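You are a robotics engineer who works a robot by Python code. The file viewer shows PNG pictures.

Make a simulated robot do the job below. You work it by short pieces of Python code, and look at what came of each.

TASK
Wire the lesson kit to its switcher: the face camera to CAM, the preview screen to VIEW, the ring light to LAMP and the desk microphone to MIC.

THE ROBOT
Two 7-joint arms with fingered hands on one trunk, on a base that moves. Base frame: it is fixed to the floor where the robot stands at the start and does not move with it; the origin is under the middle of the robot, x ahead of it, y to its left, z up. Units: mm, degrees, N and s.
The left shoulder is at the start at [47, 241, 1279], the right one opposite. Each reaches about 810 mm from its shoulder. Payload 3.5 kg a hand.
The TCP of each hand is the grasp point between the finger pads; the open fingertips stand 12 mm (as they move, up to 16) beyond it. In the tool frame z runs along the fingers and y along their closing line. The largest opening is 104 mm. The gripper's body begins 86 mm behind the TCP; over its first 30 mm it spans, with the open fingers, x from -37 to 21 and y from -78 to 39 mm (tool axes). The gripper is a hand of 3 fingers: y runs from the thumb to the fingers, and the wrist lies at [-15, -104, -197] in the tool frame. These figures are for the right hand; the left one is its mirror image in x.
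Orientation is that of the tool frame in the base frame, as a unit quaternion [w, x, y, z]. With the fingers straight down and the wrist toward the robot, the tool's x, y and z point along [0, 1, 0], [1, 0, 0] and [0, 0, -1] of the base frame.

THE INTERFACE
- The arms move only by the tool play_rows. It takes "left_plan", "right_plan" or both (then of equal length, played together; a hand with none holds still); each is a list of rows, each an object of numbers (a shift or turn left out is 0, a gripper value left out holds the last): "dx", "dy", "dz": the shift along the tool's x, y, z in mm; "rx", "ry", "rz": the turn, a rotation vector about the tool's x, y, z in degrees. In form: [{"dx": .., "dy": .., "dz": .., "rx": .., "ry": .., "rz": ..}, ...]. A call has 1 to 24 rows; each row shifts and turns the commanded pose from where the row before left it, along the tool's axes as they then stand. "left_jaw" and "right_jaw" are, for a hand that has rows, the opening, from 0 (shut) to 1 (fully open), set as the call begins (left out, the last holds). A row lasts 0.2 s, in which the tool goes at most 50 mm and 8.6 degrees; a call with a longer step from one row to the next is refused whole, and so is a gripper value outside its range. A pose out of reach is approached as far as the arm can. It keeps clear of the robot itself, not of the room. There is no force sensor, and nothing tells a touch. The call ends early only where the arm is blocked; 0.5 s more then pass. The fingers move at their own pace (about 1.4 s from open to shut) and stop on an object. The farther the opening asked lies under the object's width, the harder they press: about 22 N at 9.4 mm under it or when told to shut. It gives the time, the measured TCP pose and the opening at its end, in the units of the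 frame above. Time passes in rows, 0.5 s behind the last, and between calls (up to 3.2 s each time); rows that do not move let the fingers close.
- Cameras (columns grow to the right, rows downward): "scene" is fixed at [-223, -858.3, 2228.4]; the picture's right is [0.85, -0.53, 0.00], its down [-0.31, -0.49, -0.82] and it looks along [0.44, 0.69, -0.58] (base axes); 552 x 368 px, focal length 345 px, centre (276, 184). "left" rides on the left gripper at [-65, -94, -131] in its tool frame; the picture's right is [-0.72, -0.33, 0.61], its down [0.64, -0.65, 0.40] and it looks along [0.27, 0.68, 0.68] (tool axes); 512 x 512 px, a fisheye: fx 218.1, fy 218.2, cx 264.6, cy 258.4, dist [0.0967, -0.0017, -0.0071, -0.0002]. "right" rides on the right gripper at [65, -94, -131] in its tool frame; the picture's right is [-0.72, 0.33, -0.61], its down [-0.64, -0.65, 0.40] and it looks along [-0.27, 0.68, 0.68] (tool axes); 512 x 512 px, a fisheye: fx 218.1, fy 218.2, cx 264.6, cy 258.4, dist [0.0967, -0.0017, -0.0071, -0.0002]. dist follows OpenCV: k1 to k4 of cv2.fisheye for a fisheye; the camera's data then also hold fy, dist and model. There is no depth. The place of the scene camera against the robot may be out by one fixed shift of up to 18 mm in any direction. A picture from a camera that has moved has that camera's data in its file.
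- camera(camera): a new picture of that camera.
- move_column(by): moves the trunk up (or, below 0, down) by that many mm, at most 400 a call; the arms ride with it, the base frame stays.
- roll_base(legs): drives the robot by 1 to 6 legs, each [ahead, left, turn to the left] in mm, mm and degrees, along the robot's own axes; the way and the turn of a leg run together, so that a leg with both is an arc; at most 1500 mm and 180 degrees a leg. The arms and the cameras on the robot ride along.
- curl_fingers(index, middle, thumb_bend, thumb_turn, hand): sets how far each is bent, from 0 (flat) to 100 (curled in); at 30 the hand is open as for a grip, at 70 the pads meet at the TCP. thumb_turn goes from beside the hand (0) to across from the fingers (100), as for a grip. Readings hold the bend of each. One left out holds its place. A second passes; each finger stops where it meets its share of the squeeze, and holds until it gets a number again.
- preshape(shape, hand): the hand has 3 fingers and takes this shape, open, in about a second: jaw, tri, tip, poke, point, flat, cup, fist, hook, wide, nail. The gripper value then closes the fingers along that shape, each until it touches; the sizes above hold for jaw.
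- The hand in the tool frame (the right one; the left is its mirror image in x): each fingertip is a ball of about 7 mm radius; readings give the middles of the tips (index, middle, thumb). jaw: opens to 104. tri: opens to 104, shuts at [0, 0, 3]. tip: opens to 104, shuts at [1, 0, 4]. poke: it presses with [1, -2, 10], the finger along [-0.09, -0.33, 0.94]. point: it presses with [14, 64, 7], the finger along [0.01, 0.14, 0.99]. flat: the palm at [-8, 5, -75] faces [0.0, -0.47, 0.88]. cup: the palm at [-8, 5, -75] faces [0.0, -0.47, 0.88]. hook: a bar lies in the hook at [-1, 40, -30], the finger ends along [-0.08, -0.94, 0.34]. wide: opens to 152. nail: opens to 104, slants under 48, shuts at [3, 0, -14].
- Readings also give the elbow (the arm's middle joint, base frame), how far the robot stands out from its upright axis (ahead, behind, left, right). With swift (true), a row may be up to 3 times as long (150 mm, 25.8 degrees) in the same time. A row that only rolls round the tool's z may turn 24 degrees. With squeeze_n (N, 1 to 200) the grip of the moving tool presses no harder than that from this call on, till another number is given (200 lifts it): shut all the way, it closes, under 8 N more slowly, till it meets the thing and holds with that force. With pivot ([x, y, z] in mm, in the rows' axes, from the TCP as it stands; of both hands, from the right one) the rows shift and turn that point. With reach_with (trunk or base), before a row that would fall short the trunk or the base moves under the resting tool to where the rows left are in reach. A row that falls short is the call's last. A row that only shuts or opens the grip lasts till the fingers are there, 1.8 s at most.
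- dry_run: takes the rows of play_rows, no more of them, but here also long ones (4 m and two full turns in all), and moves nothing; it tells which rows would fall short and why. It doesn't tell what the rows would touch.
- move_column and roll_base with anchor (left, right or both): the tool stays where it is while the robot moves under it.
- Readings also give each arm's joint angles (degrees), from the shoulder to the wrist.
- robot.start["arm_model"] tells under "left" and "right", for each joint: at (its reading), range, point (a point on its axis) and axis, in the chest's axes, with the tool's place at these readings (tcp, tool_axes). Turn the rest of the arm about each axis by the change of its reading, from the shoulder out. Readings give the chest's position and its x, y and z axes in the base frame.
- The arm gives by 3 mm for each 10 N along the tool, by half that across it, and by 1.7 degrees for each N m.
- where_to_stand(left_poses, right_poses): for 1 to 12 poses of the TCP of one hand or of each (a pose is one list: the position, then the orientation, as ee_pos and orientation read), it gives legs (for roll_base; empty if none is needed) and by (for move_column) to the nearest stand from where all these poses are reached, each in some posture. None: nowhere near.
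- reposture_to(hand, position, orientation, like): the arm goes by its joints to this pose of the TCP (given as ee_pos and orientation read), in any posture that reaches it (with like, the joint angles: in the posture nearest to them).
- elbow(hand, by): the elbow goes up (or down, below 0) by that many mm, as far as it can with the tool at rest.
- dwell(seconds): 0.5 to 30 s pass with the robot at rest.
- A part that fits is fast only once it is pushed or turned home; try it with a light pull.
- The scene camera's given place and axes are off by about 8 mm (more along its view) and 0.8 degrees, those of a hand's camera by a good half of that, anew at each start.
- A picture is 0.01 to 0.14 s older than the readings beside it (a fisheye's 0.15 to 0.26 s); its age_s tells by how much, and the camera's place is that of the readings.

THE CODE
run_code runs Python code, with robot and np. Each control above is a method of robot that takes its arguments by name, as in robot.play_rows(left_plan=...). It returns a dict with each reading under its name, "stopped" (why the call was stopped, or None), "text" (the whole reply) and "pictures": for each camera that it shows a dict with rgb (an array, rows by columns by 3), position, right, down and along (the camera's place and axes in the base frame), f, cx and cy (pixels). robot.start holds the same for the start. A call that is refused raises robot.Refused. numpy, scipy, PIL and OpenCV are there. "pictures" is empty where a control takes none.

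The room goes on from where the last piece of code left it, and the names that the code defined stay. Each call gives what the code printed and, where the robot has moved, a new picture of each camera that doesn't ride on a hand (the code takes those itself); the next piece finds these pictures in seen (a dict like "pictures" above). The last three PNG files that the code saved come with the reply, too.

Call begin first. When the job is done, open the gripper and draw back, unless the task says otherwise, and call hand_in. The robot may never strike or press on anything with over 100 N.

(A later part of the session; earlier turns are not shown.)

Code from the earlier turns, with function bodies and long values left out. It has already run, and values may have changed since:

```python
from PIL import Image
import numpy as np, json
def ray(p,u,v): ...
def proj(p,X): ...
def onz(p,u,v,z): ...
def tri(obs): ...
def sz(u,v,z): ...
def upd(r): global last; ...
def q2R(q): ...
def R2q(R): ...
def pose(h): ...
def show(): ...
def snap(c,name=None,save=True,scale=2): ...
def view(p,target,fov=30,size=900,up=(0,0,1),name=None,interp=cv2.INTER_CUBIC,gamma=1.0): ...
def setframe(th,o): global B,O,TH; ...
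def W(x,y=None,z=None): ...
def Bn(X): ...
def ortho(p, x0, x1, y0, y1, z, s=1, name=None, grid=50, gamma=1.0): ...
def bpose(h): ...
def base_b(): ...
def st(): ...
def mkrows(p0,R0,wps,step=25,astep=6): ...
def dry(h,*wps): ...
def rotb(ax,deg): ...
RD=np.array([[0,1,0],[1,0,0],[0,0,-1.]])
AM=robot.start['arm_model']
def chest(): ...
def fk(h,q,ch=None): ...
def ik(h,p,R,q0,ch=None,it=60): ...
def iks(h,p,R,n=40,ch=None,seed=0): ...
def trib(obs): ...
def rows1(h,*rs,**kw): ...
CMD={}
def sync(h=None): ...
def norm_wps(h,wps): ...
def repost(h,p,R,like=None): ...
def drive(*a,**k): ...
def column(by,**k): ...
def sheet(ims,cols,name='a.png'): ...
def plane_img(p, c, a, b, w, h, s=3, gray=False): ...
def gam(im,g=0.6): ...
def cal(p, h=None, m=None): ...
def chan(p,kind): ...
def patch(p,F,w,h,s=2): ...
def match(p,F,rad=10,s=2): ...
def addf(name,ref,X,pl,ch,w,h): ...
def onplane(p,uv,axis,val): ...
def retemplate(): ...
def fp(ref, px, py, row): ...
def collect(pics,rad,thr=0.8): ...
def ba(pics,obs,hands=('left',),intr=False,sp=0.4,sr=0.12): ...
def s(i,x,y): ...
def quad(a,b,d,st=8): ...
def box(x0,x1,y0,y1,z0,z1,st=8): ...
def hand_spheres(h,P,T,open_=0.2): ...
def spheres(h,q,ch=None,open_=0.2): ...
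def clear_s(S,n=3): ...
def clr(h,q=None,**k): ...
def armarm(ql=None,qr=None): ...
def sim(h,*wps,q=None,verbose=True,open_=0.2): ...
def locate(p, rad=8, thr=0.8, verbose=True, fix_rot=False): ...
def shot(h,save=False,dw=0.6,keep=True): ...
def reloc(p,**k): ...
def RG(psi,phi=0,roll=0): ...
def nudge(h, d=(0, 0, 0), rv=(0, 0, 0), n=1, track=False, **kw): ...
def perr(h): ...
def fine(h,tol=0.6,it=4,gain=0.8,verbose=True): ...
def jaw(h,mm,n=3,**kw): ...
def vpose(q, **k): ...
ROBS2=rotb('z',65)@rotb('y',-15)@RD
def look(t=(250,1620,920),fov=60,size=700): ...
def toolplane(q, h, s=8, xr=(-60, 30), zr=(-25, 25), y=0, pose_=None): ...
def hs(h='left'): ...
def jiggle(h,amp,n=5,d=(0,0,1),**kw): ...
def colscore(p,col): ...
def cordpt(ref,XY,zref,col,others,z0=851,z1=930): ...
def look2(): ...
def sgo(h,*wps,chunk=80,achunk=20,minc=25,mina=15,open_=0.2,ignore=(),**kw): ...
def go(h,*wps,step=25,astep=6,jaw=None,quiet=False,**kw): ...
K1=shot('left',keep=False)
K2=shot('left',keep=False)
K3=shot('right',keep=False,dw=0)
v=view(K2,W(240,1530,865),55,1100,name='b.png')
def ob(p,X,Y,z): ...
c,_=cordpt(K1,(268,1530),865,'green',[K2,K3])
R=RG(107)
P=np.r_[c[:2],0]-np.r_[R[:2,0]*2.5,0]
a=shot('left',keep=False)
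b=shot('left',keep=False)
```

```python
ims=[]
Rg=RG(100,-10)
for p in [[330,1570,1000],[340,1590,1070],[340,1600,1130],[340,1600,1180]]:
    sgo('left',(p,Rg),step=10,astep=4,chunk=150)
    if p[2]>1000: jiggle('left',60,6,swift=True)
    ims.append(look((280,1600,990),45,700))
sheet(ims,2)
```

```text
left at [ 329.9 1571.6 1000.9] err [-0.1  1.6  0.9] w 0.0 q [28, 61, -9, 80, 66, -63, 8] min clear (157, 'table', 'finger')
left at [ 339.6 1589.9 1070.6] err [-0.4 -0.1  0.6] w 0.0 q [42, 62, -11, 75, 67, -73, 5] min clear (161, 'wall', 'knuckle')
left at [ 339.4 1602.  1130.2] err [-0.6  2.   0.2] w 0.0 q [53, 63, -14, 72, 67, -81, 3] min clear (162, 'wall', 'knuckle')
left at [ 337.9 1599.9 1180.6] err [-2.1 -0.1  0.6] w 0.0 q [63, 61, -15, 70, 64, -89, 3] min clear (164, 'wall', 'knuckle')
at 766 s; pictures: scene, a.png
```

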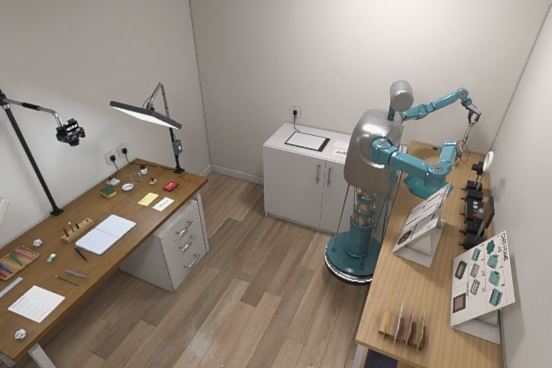

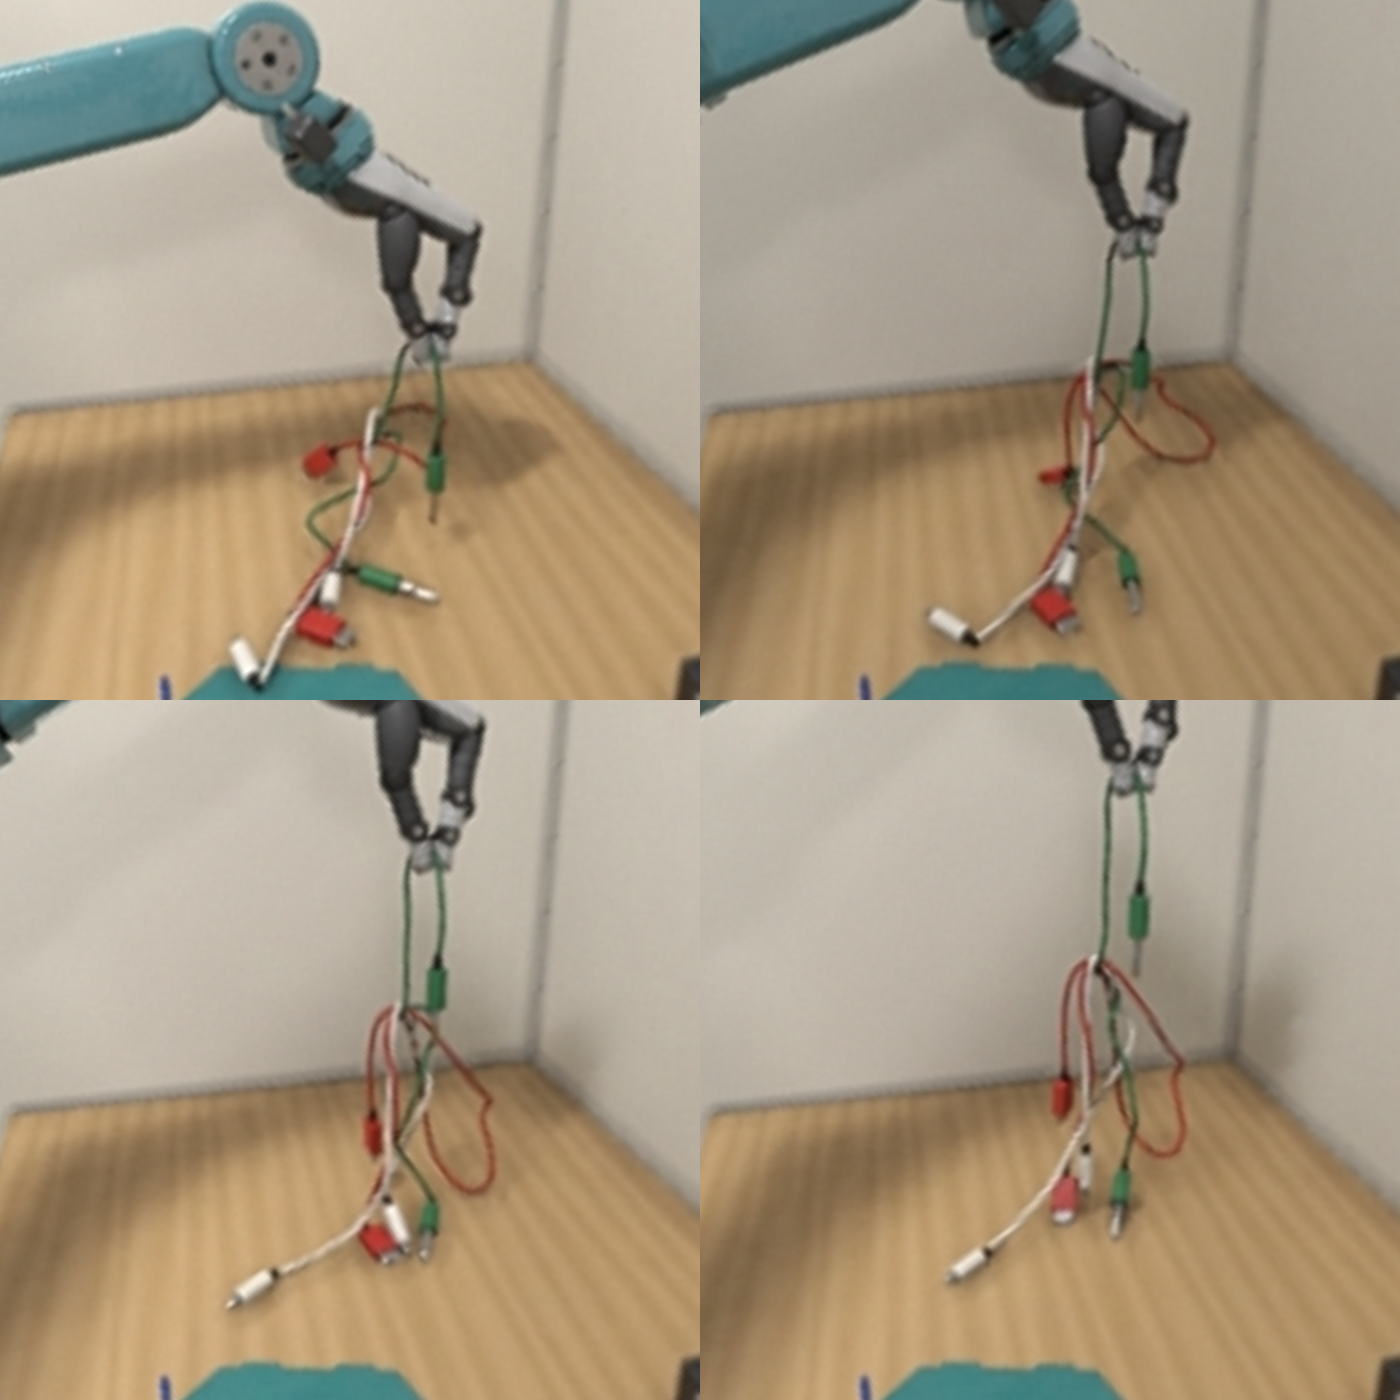

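```python
ims=[]
sgo('left',([310,1600,1180],RG(100,-20)),step=10,astep=4,chunk=150)
for k in range(4):
    jiggle('left',85,11,swift=True)
    ims.append(look((290,1600,990),40,700))
sheet(ims,2)
```

```text
left at [ 307.3 1600.  1180.6] err [-2.7  0.   0.6] w 0.0 q [53, 67, -7, 72, 77, -87, 5] min clear (132, 'wall', 'wrist')
at 797 s; pictures: scene, a.png
```

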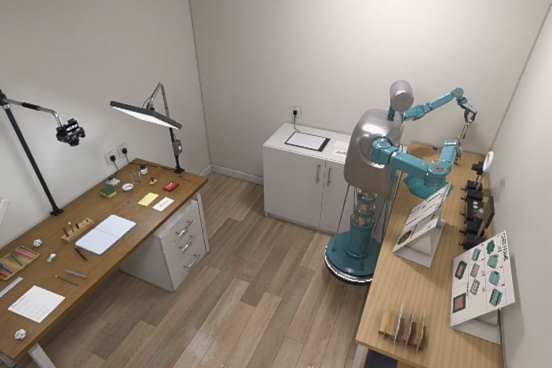

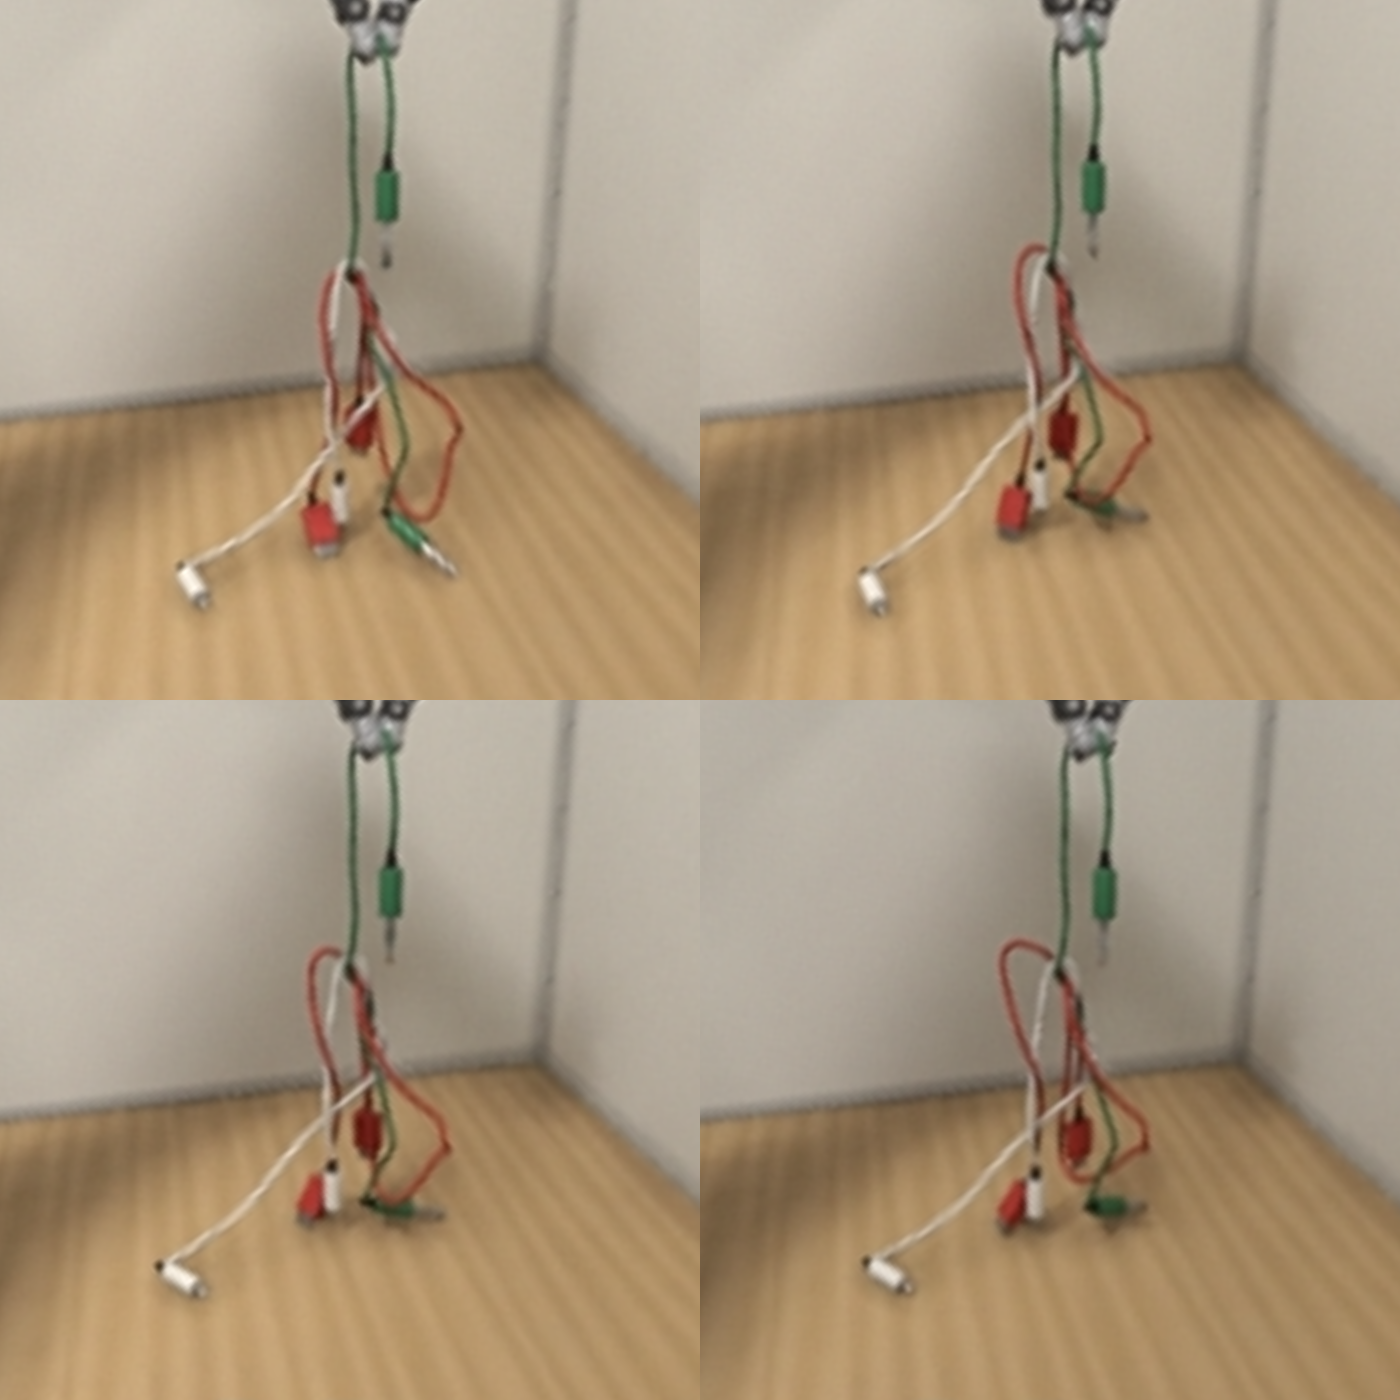

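```python
Rg=RG(100,-20)
w=[([290,1590,1370],Rg),([230,1400,1380],RG(90,-20))]
sim('left',*w)
sgo('left',*w,step=10,astep=4,chunk=120)
upd(robot.dwell(seconds=4))
w=[([270,1200,1060],rotb('z',60)@rotb('y',-45)@RD)]
sim('right',*w); sgo('right',*w)
r=shot('right',keep=False,save=True)
view(r,W(230,1410,1090),36,(700,1400),name='a.png')
```

```text
[ 290. 1590. 1370.] ok q [106, 55, -23, 50, 58, -111, 1] margin 4 clear (135, 'wall', 'wrist') arms (304, 'upper', 'cam')
[ 230. 1400. 1380.] ok q [96, 60, -27, 96, 89, -113, 41] margin 2 clear (168, 'wall', 'wrist') arms (305, 'upper', 'cam')
left at [ 229.3 1402.2 1381.7] err [-0.7  2.2  1.7] w 0.0 q [102, 66, -39, 97, 95, -106, 41] min clear (139, 'wall', 'wrist')
[ 270. 1200. 1060.] ok q [53, 18, -74, 103, 8, -23, 44] margin 41 clear (43, 'card', 'fore') arms (314, 'upper', 'cam')
right at [ 270.4 1200.5 1057. ] err [ 0.4  0.5 -3. ] w 34.2 q [53, 18, -73, 103, 11, -24, 41] min clear (40, 'card', 'fore')
at 816 s; pictures: scene, right.png, a.png
```

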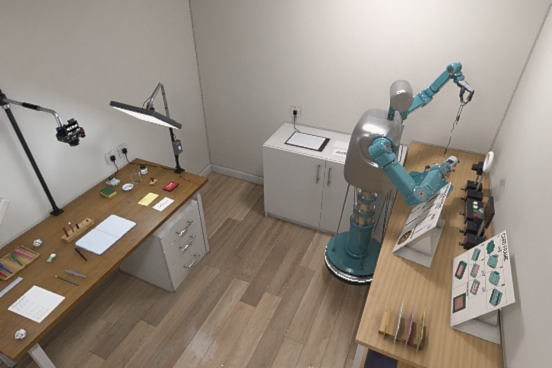

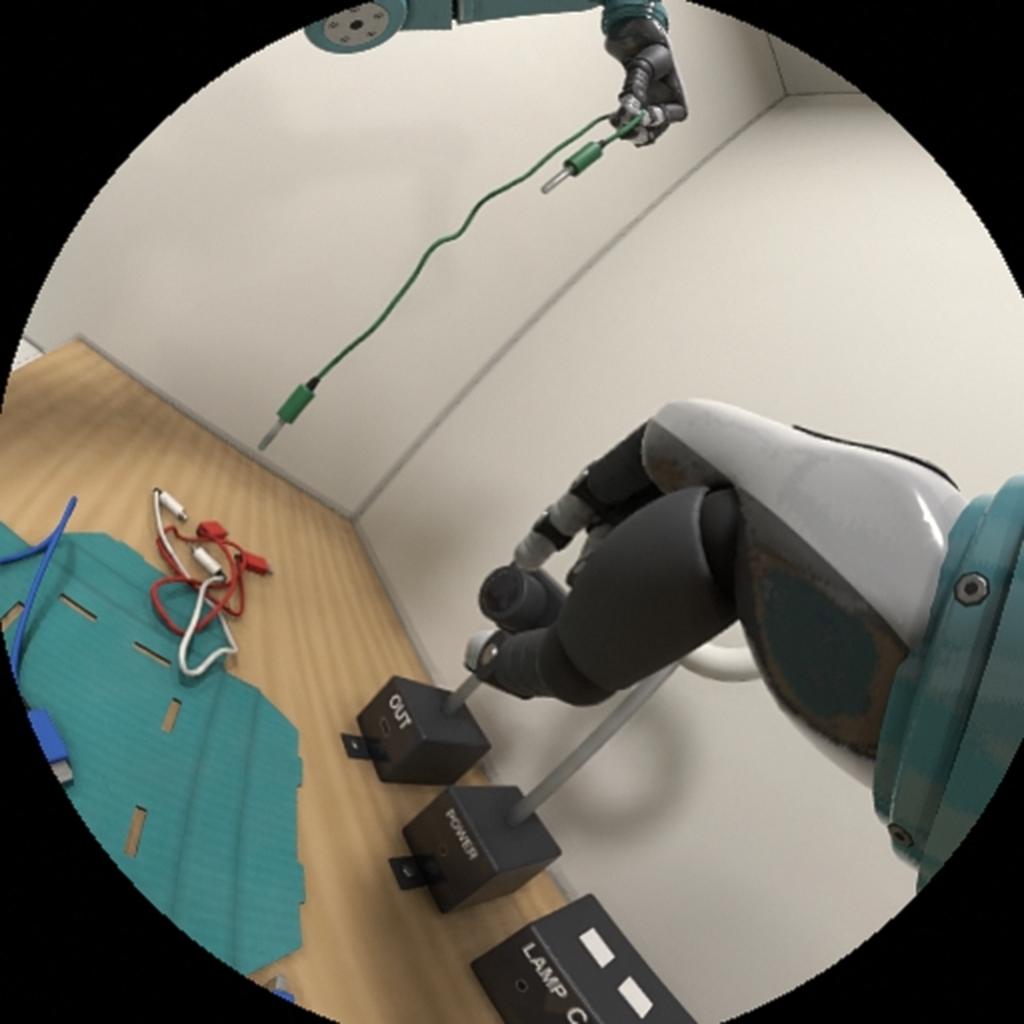

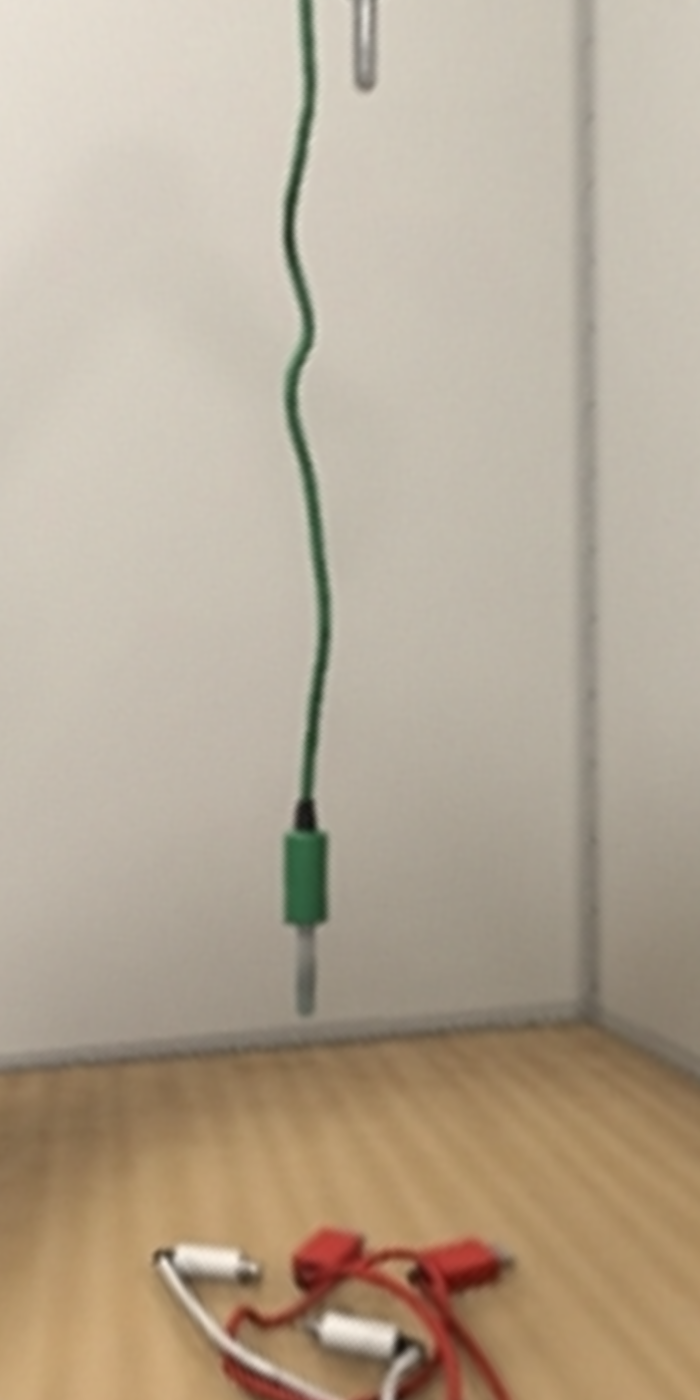

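```python
r=shot('right',keep=False,dw=0)
o,d=ray(r,262/2,448/2); o=Bn(o);d=d@B; t=(1410-o[1])/d[1]; print('tip about',o+d*t)
sgo('right',([230,1130,1130],ROBS2))
w=[([310,1660,1370],RG(100,-10)),([310,1660,1295],RG(100,-5)),([240,1600,1200],RG(100,0)),([140,1570,1080],RG(100,0)),([140,1680,995],RG(100,0)),([150,1690,975],RG(100,0)),([130,1640,900],RG(100,0)),([120,1620,872],RG(100,0))]
sim('left',*w)
```

```text
tip about [ 217.7 1410.   998. ]
right at [ 230.2 1132.1 1129.2] err [ 0.2  2.1 -0.8] w 34.2 q [91, 25, -84, 114, 64, -49, 33] min clear (60, 'card', 'upper')
[ 310. 1660. 1370.] FAIL q [121, 50, -32, 26, 42, -102, -19] margin 13 clear (117, 'wall', 'wrist') arms (289, 'upper', 'cam')
[ 310. 1660. 1295.] ok q [98, 57, -25, 47, 51, -100, -14] margin 15 clear (111, 'wall', 'wrist') arms (288, 'upper', 'cam')
[ 240. 1600. 1200.] ok q [20, 83, 15, 97, 77, -85, 14] margin 30 clear (138, 'wall', 'wrist') arms (296, 'upper', 'cam')
[ 140. 1570. 1080.] ok q [-7, 46, 51, 124, 57, -100, 3] margin 15 clear (140, 'cab', 'upper') arms (311, 'upper', 'cam')
[ 140. 1680.  995.] ok q [-8, 44, 52, 96, 56, -84, -21] margin 31 clear (118, 'wall', 'roll') arms (311, 'upper', 'cam')
[ 150. 1690.  975.] ok q [-6, 45, 49, 91, 56, -80, -23] margin 35 clear (108, 'wall', 'roll') arms (310, 'upper', 'cam')
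[ 130. 1640.  900.] ok q [-12, 32, 47, 98, 50, -73, -24] margin 42 clear (59, 'table', 'finger') arms (307, 'upper', 'cam')
[ 120. 1620.  872.] ok q [-14, 27, 46, 100, 48, -70, -25] margin 44 clear (31, 'table', 'finger') arms (306, 'upper', 'cam')
at 818 s; pictures: scene
```

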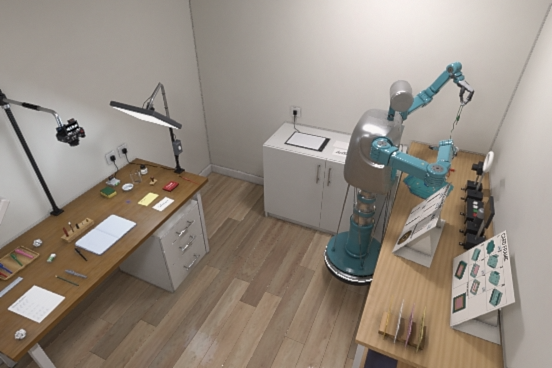

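```python
w=[([300,1650,1300],RG(100,-15)),([310,1670,1232],RG(100,-10)),([240,1610,1140],RG(100,0)),([140,1590,1040],RG(100,0)),([160,1700,985],RG(100,0)),([130,1650,910],RG(100,0)),([115,1625,874],RG(100,0))]
sgo('left',*w,step=12,astep=4,ignore=('table',))
jaw('left',25,n=4)
sgo('left',([130,1630,960],RG(100)),ignore=('table',))
r=upd(robot.elbow(hand='left',by=150)); sync('left')
sgo('left',([290,1680,1010],RG(90)),chunk=120); a=shot('left',keep=False)
ortho(a,40,420,1480,1820,858,2.4,'b.png',50)
sgo('left',([290,1490,960],RG(90)),chunk=120); K1=shot('left',keep=False)
ortho(K1,130,350,1300,1540,860,5,'a.png',20)
sgo('left',([280,1500,950],rotb('y',-25)@RD),chunk=120); K2=shot('left',keep=False); K3=shot('right',keep=False,dw=0)
```

```text
left at [ 113.7 1625.5  874.5] err [-1.3  0.5  0.5] w 0.0 q [78, 102, -121, 100, 42, -9, 50] min clear (83, 'cab', 'thumb')
left at [ 128.1 1631.4  959.7] err [-1.9  1.4 -0.3] w 24.3 q [55, 109, -88, 107, 76, -16, 21] min clear (114, 'cab', 'thumb2')
left at [ 290.1 1679.5 1008.2] err [ 0.1 -0.5 -1.8] w 24.2 q [-51, 131, -21, 63, 44, 34, 93] min clear (99, 'wall', 'wrist')
left at [ 288.9 1489.7  962.5] err [-1.1 -0.3  2.5] w 26.0 q [-44, 122, 6, 103, 43, -14, 80] min clear (122, 'table', 'finger')
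left at [ 279.3 1499.3  952.3] err [-0.7 -0.7  2.3] w 25.9 q [-68, 94, 31, 110, -30, -26, 121] min clear (106, 'table', 'thumb2')
at 857 s; pictures: scene, b.png, a.png
```

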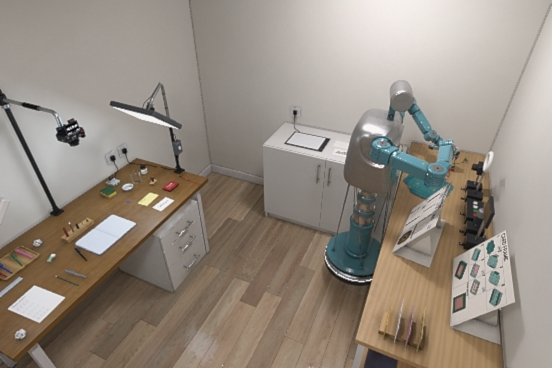

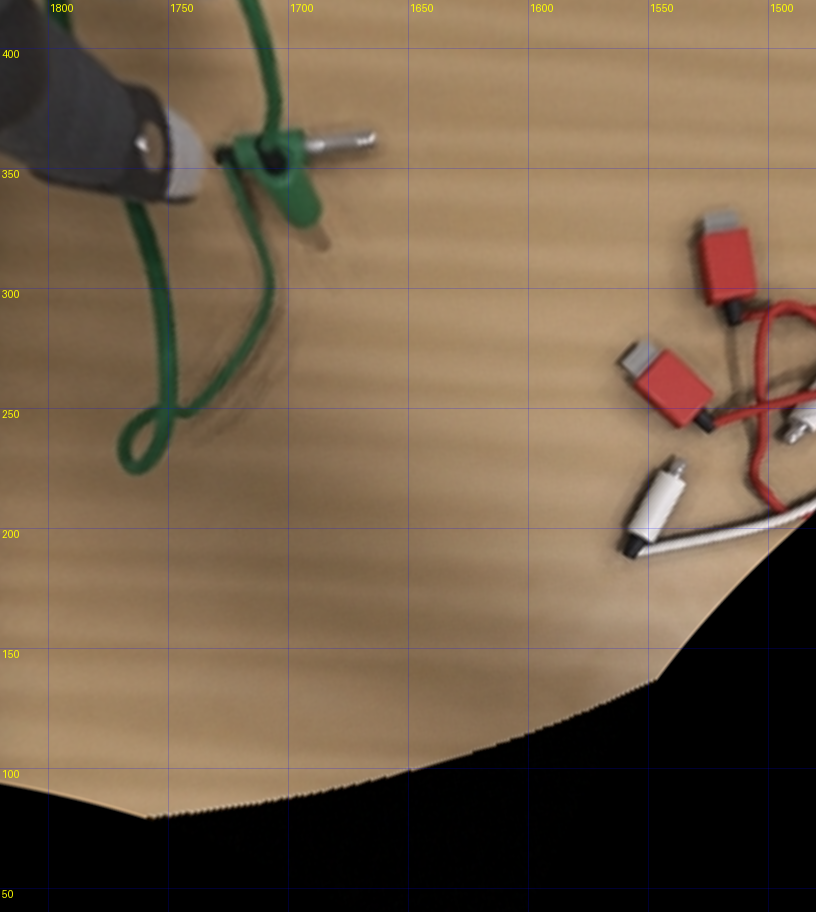

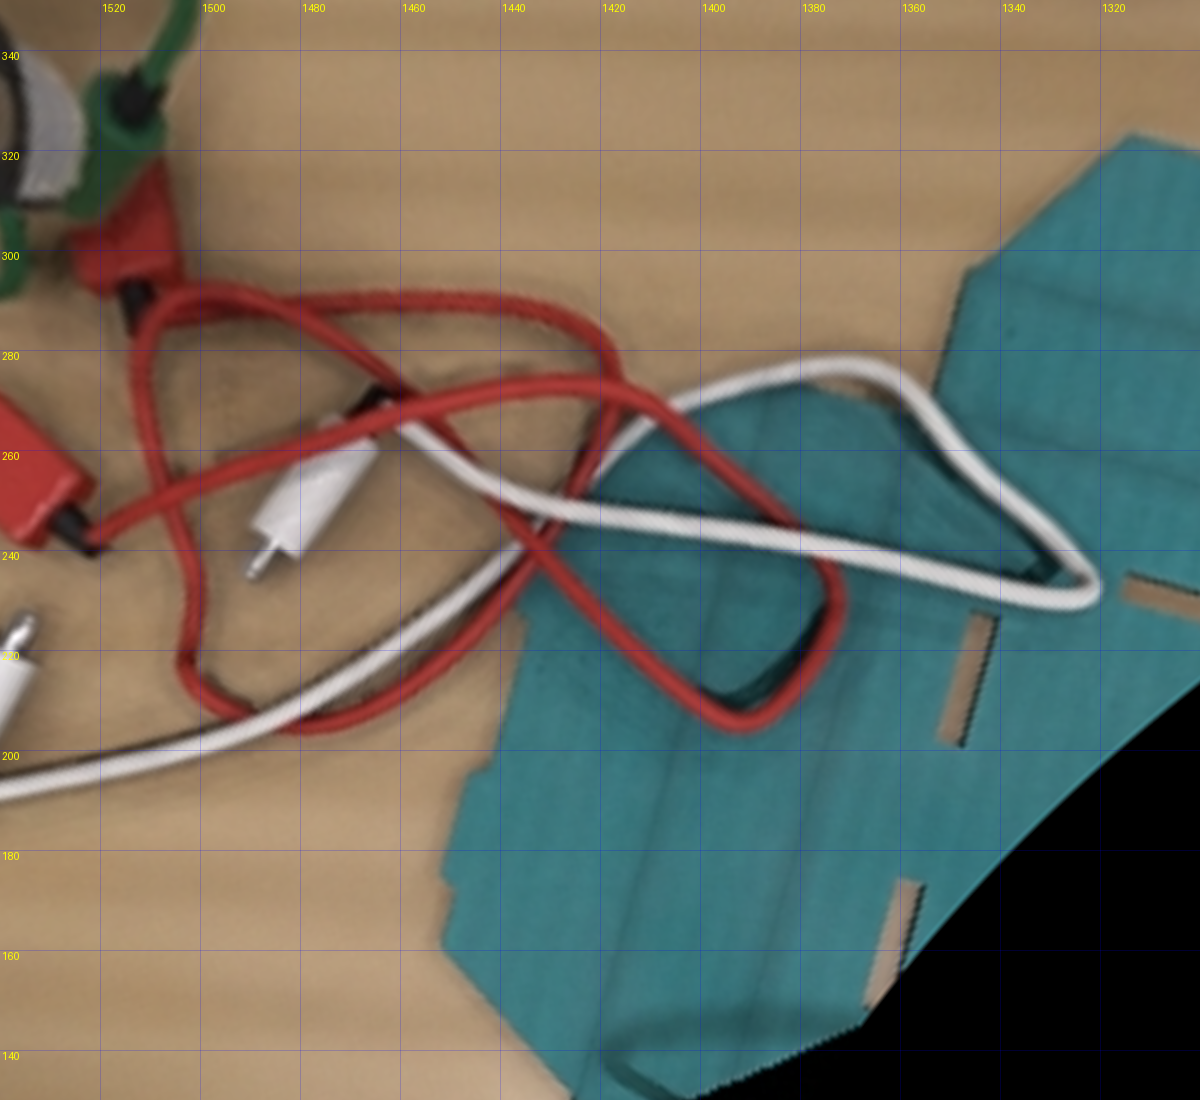

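```python
a=shot('left',keep=False,save=True); r=shot('right',keep=False,dw=0)
view(r,W(270,1520,920),42,1000,name='a.png')
```

```text
at 862 s; pictures: scene, left.png, a.png
```

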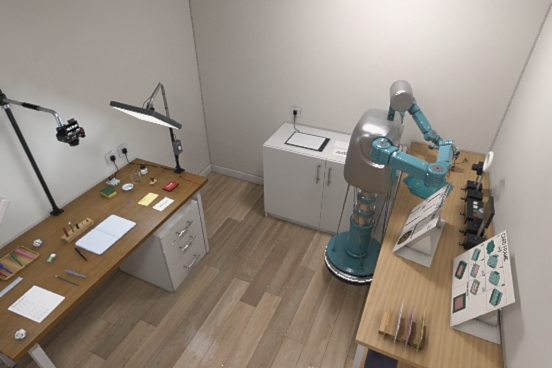

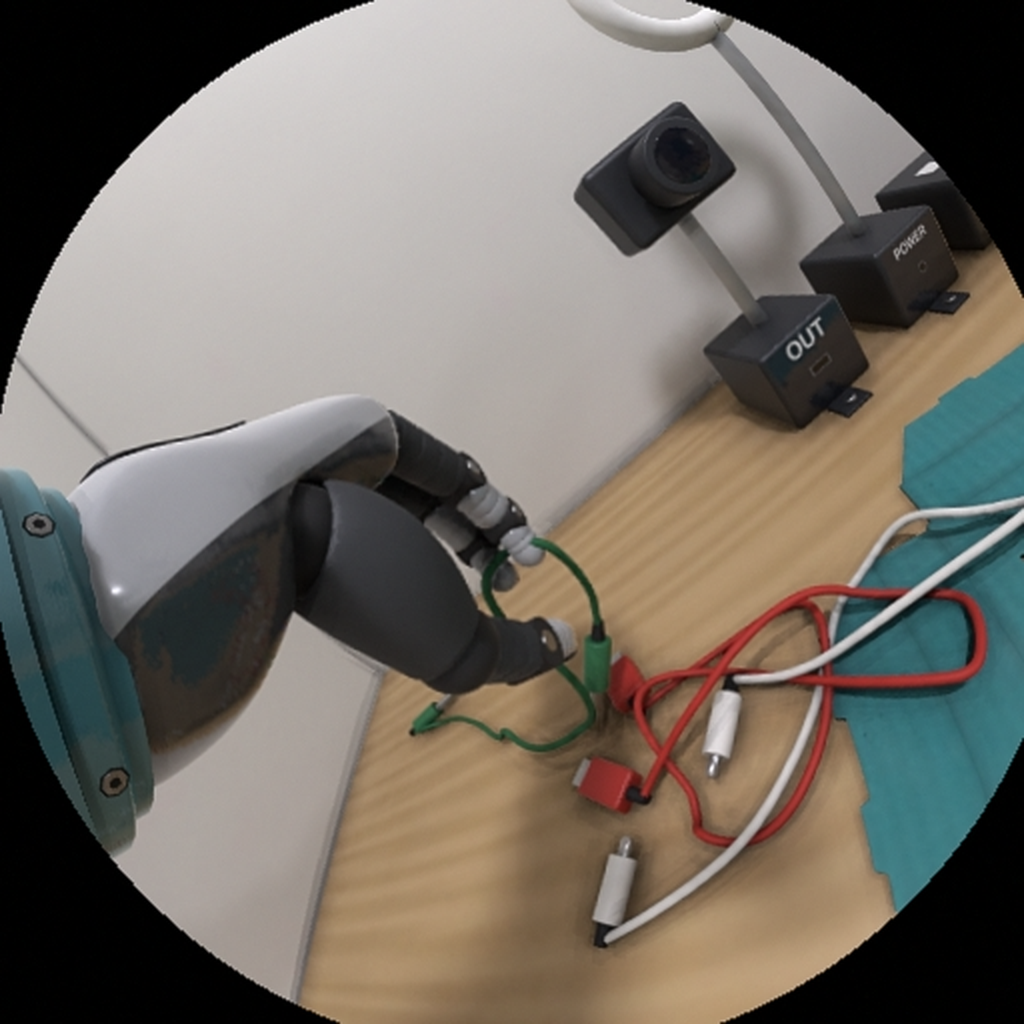

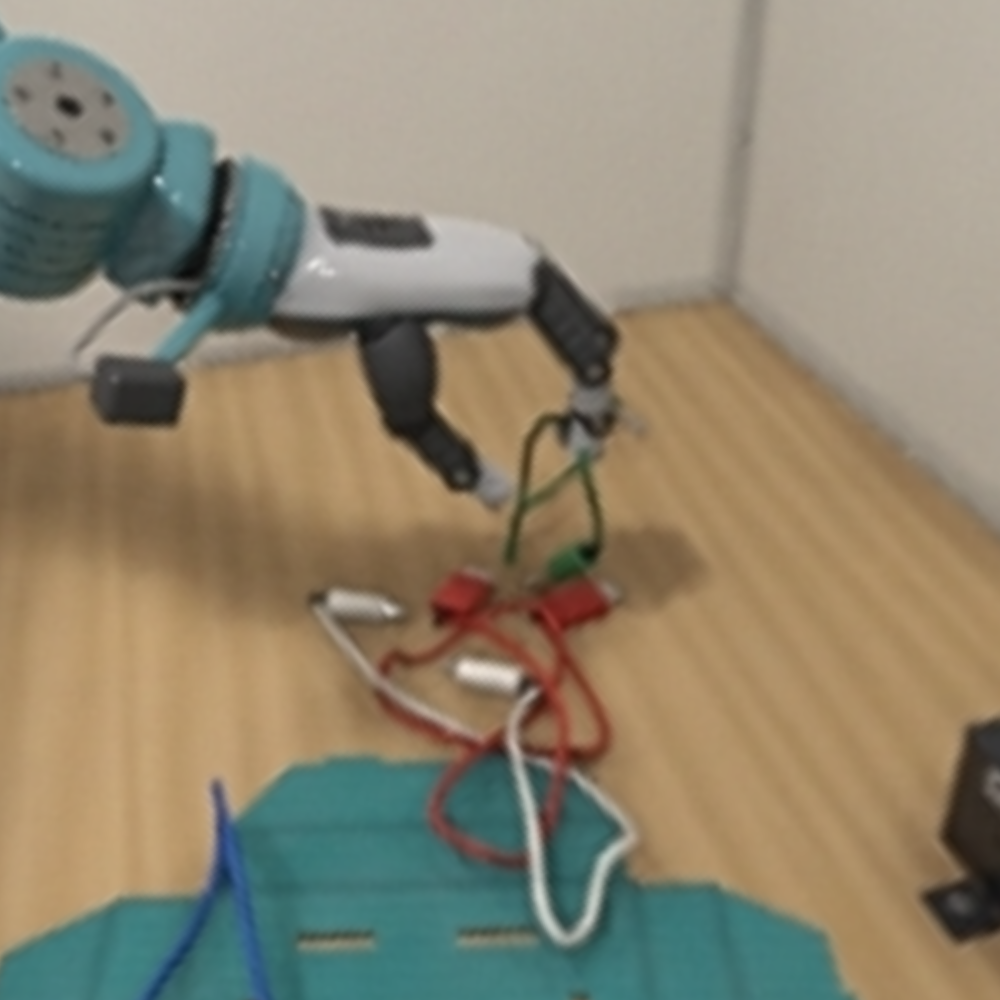

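```python
import inspect, time
st()
```

```text
left [ 279.5 1499.3  952.3] x [0.004, 1.0, 0.001] y [0.909, -0.004, 0.417] z [0.417, -0.001, -0.909] w 25.8 
   q [-67.6, 94.5, 31.1, 109.8, -29.8, -25.7, 121.0] elb [ -97.9 1593.5 1269. ]
right [ 229.8 1131.3 1128.4] x [-0.905, 0.425, 0.0] y [0.411, 0.874, 0.259] z [0.11, 0.234, -0.966] w 34.2 
   q [91.0, 24.7, -83.7, 113.9, 63.9, -49.2, 32.8] elb [ 146.3  712.9 1265.5]
base (array([-186.6, 1052.1]), np.float64(0.19999999999999574)) chest [-161.2 1053.  1280.8] t 860.9
at 862 s; pictures: none, as the robot has not moved
```

```python
r=shot('right',keep=False); l=shot('left',keep=False,dw=0); sc=snap('scene')
a=view(r,W((290,1520,900)),60,900)['rgb']
b=view(l,W((290,1500,930)),80,900,up=W((1,0,0))-W((0,0,0)))['rgb']
sheet([a,b],2,'a.png')
Image.fromarray(sc['rgb']).resize((1656,1104),Image.BICUBIC).save('b.png')
```

```text
at 866 s; pictures: scene, scene.png, a.png, b.png
```

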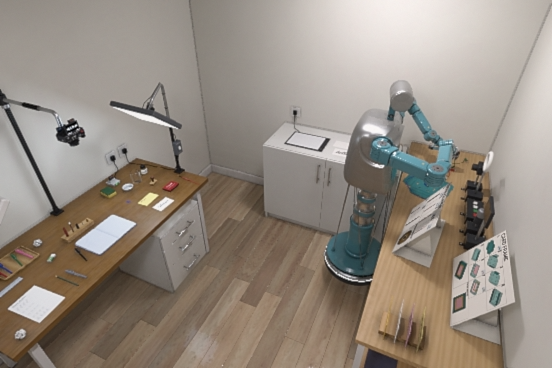

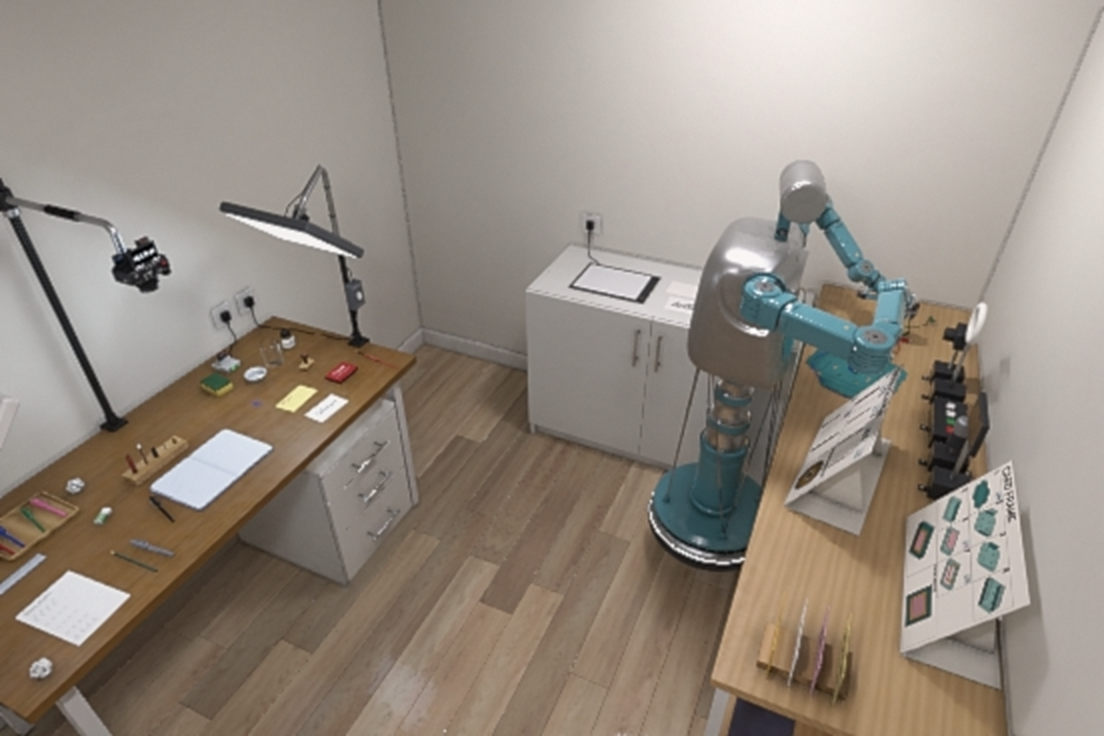

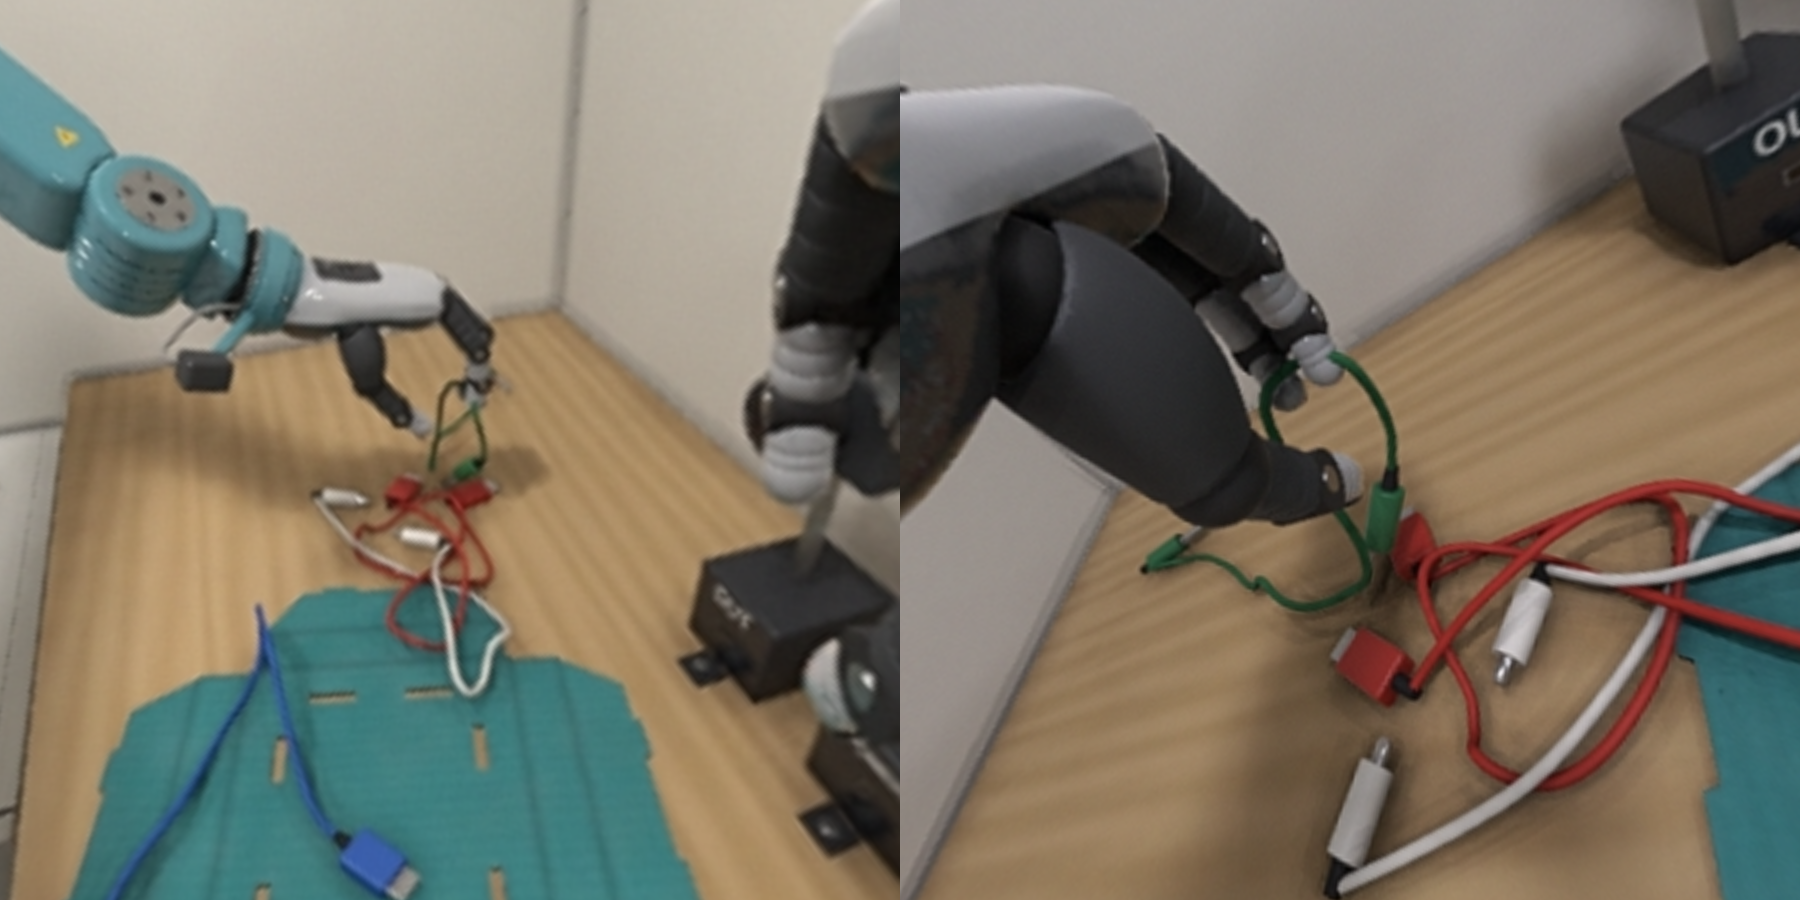

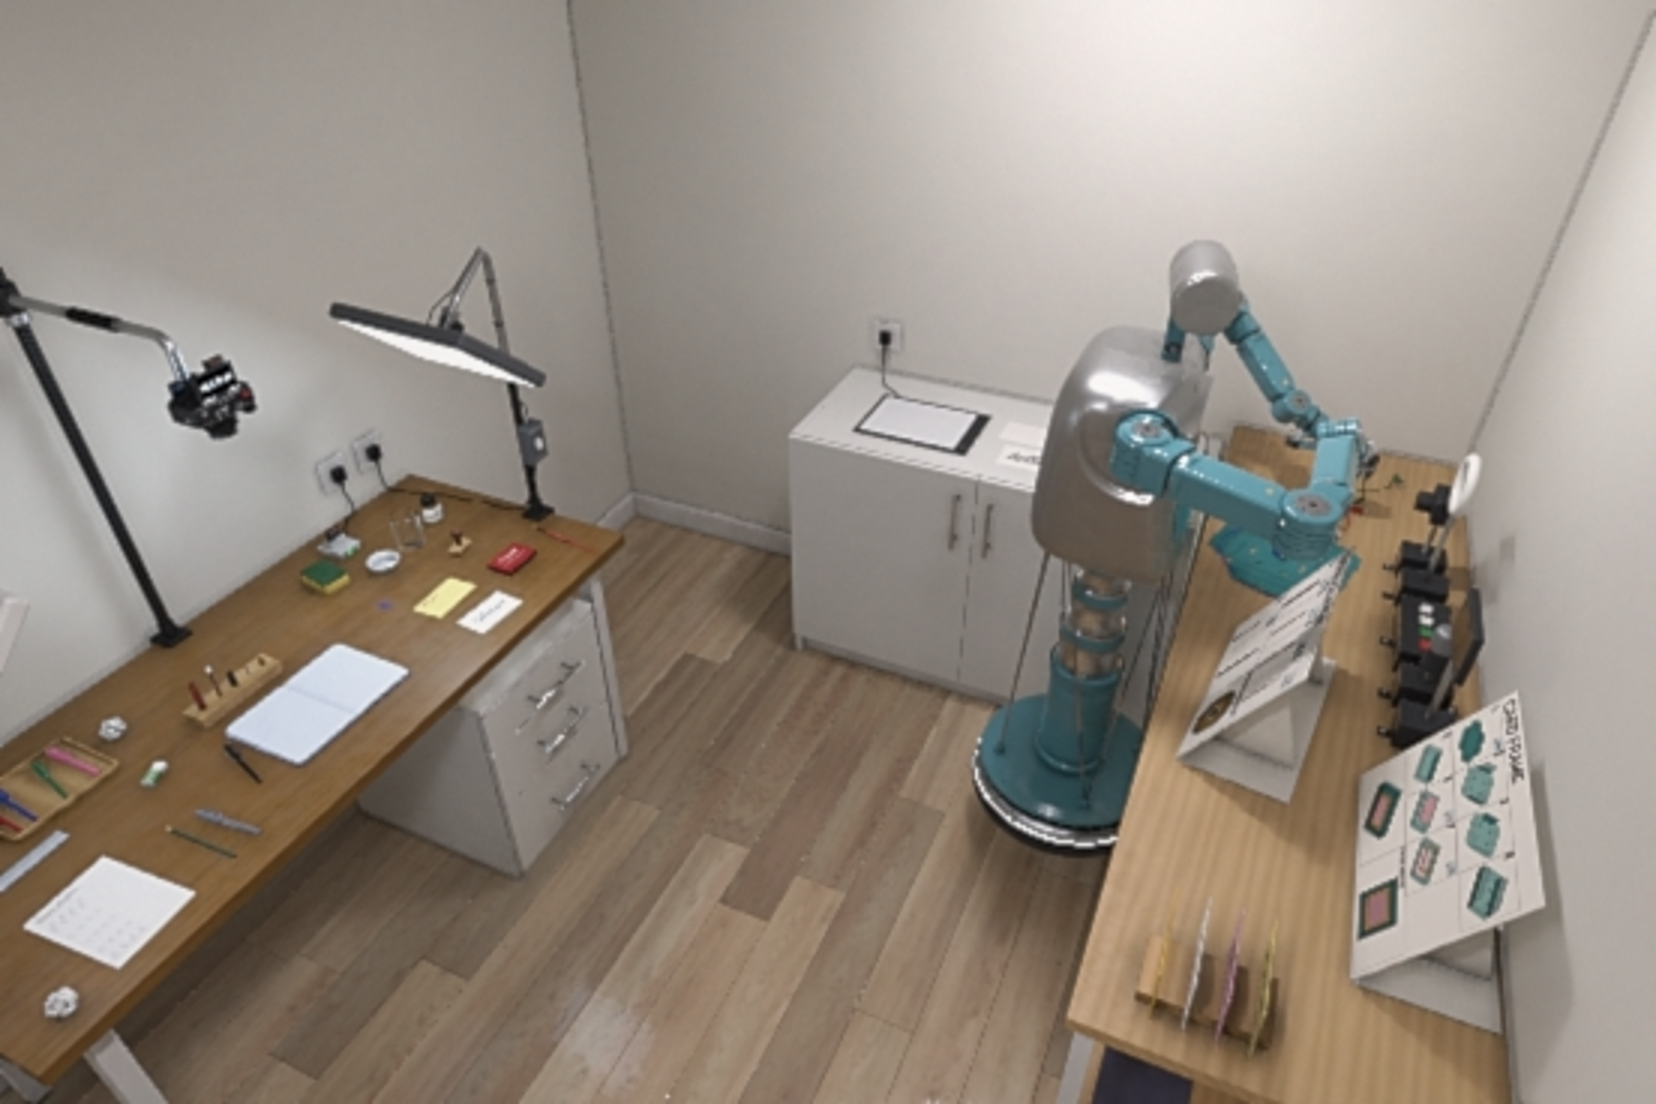

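```python
R=CMD['left'][1]
sim('left',((270,1510,995),R),((230,1620,995),rotb('z',20)@R),((230,1640,900),rotb('z',20)@R))
print(dry('left',((270,1510,995),R),((230,1620,995),rotb('z',20)@R),((230,1640,900),rotb('z',20)@R)))
print(np.array(AM['left']['range']))
```

```text
[ 270. 1510.  995.] ok q [-63, 83, 39, 115, -1, -20, 86] margin 3 clear (149, 'table', 'thumb2') arms (284, 'cam', 'finger')
[ 230. 1620.  995.] ok q [-64, 72, 44, 111, 6, -28, 80] margin 2 clear (149, 'table', 'thumb2') arms (299, 'cam', 'finger')
[ 230. 1640.  900.] ok q [-32, 70, 6, 95, -21, -20, 100] margin 34 clear (54, 'table', 'thumb2') arms (321, 'upper', 'cam')
every row is in reach
left fingertips at the last pose, as now bent (base frame): [[2025.0, 299.0, 905.0], [2035.0, 313.0, 905.0], [1999.0, 327.0, 889.0]]
{'stopped': None, 'text': 'every row is in reach\nleft fingertips at the last pose, as now bent (base frame): [[2025.0, 299.0, 905.0], [2035.0, 313.0, 905.0], [1999.0, 327.0, 889.0]]', 'every row is in reach': '', 'left fingertips at the last pose, as now bent (base frame)': [[2025.0, 299.0, 905.0], [2035.0, 313.0, 905.0], [1999.0, 327.0, 889.0]], 'pictures': {}}
[[ -66.  170.]
 [ -23.  147.]
 [-147.  147.]
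 [   2.  144.]
 [-164.  164.]
 [-115.  115.]
 [-172.  172.]]
at 869 s; pictures: scene
```

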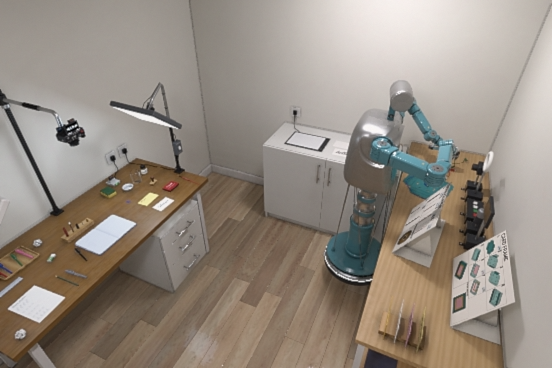

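```python
go('left',((270,1510,995),R),step=15)
p,Rc=CMD['left']
upd(robot.elbow(hand='left',by=-80)); sync('left'); hs('left')
go('left',((240,1640,995),rotb('z',20)@R),step=20)
a=look((260,1600,920),50,900)
l=shot('left',keep=False,dw=0)
b=view(l,W((260,1630,930)),90,900,up=W((1,0,0))-W((0,0,0)))['rgb']
sheet([a,b],2,'a.png'); hs('left')
```

```text
left at [ 269.  1508.2  996.2] err [-1.  -1.8  1.2] [0.1 0.5 0.3] w 24.4
  z [ 268.6 1509.4  996.3] w 24.4 [[-6.0, 18.6, 3.6], [10.9, 19.1, 4.2], [0.9, -21.4, 3.1]] [60.0, 61.0, 60.0, 100.0]
left at [ 241.2 1639.5  994.8] err [ 1.2 -0.5 -0.2] [-0.4 -0.4 -0.4] w 24.4
  z [ 241.4 1638.9  994.8] w 24.4 [[-6.0, 18.6, 3.6], [10.9, 19.1, 4.2], [0.9, -21.4, 3.1]] [60.0, 61.0, 60.0, 100.0]
at 878 s; pictures: scene, a.png
```

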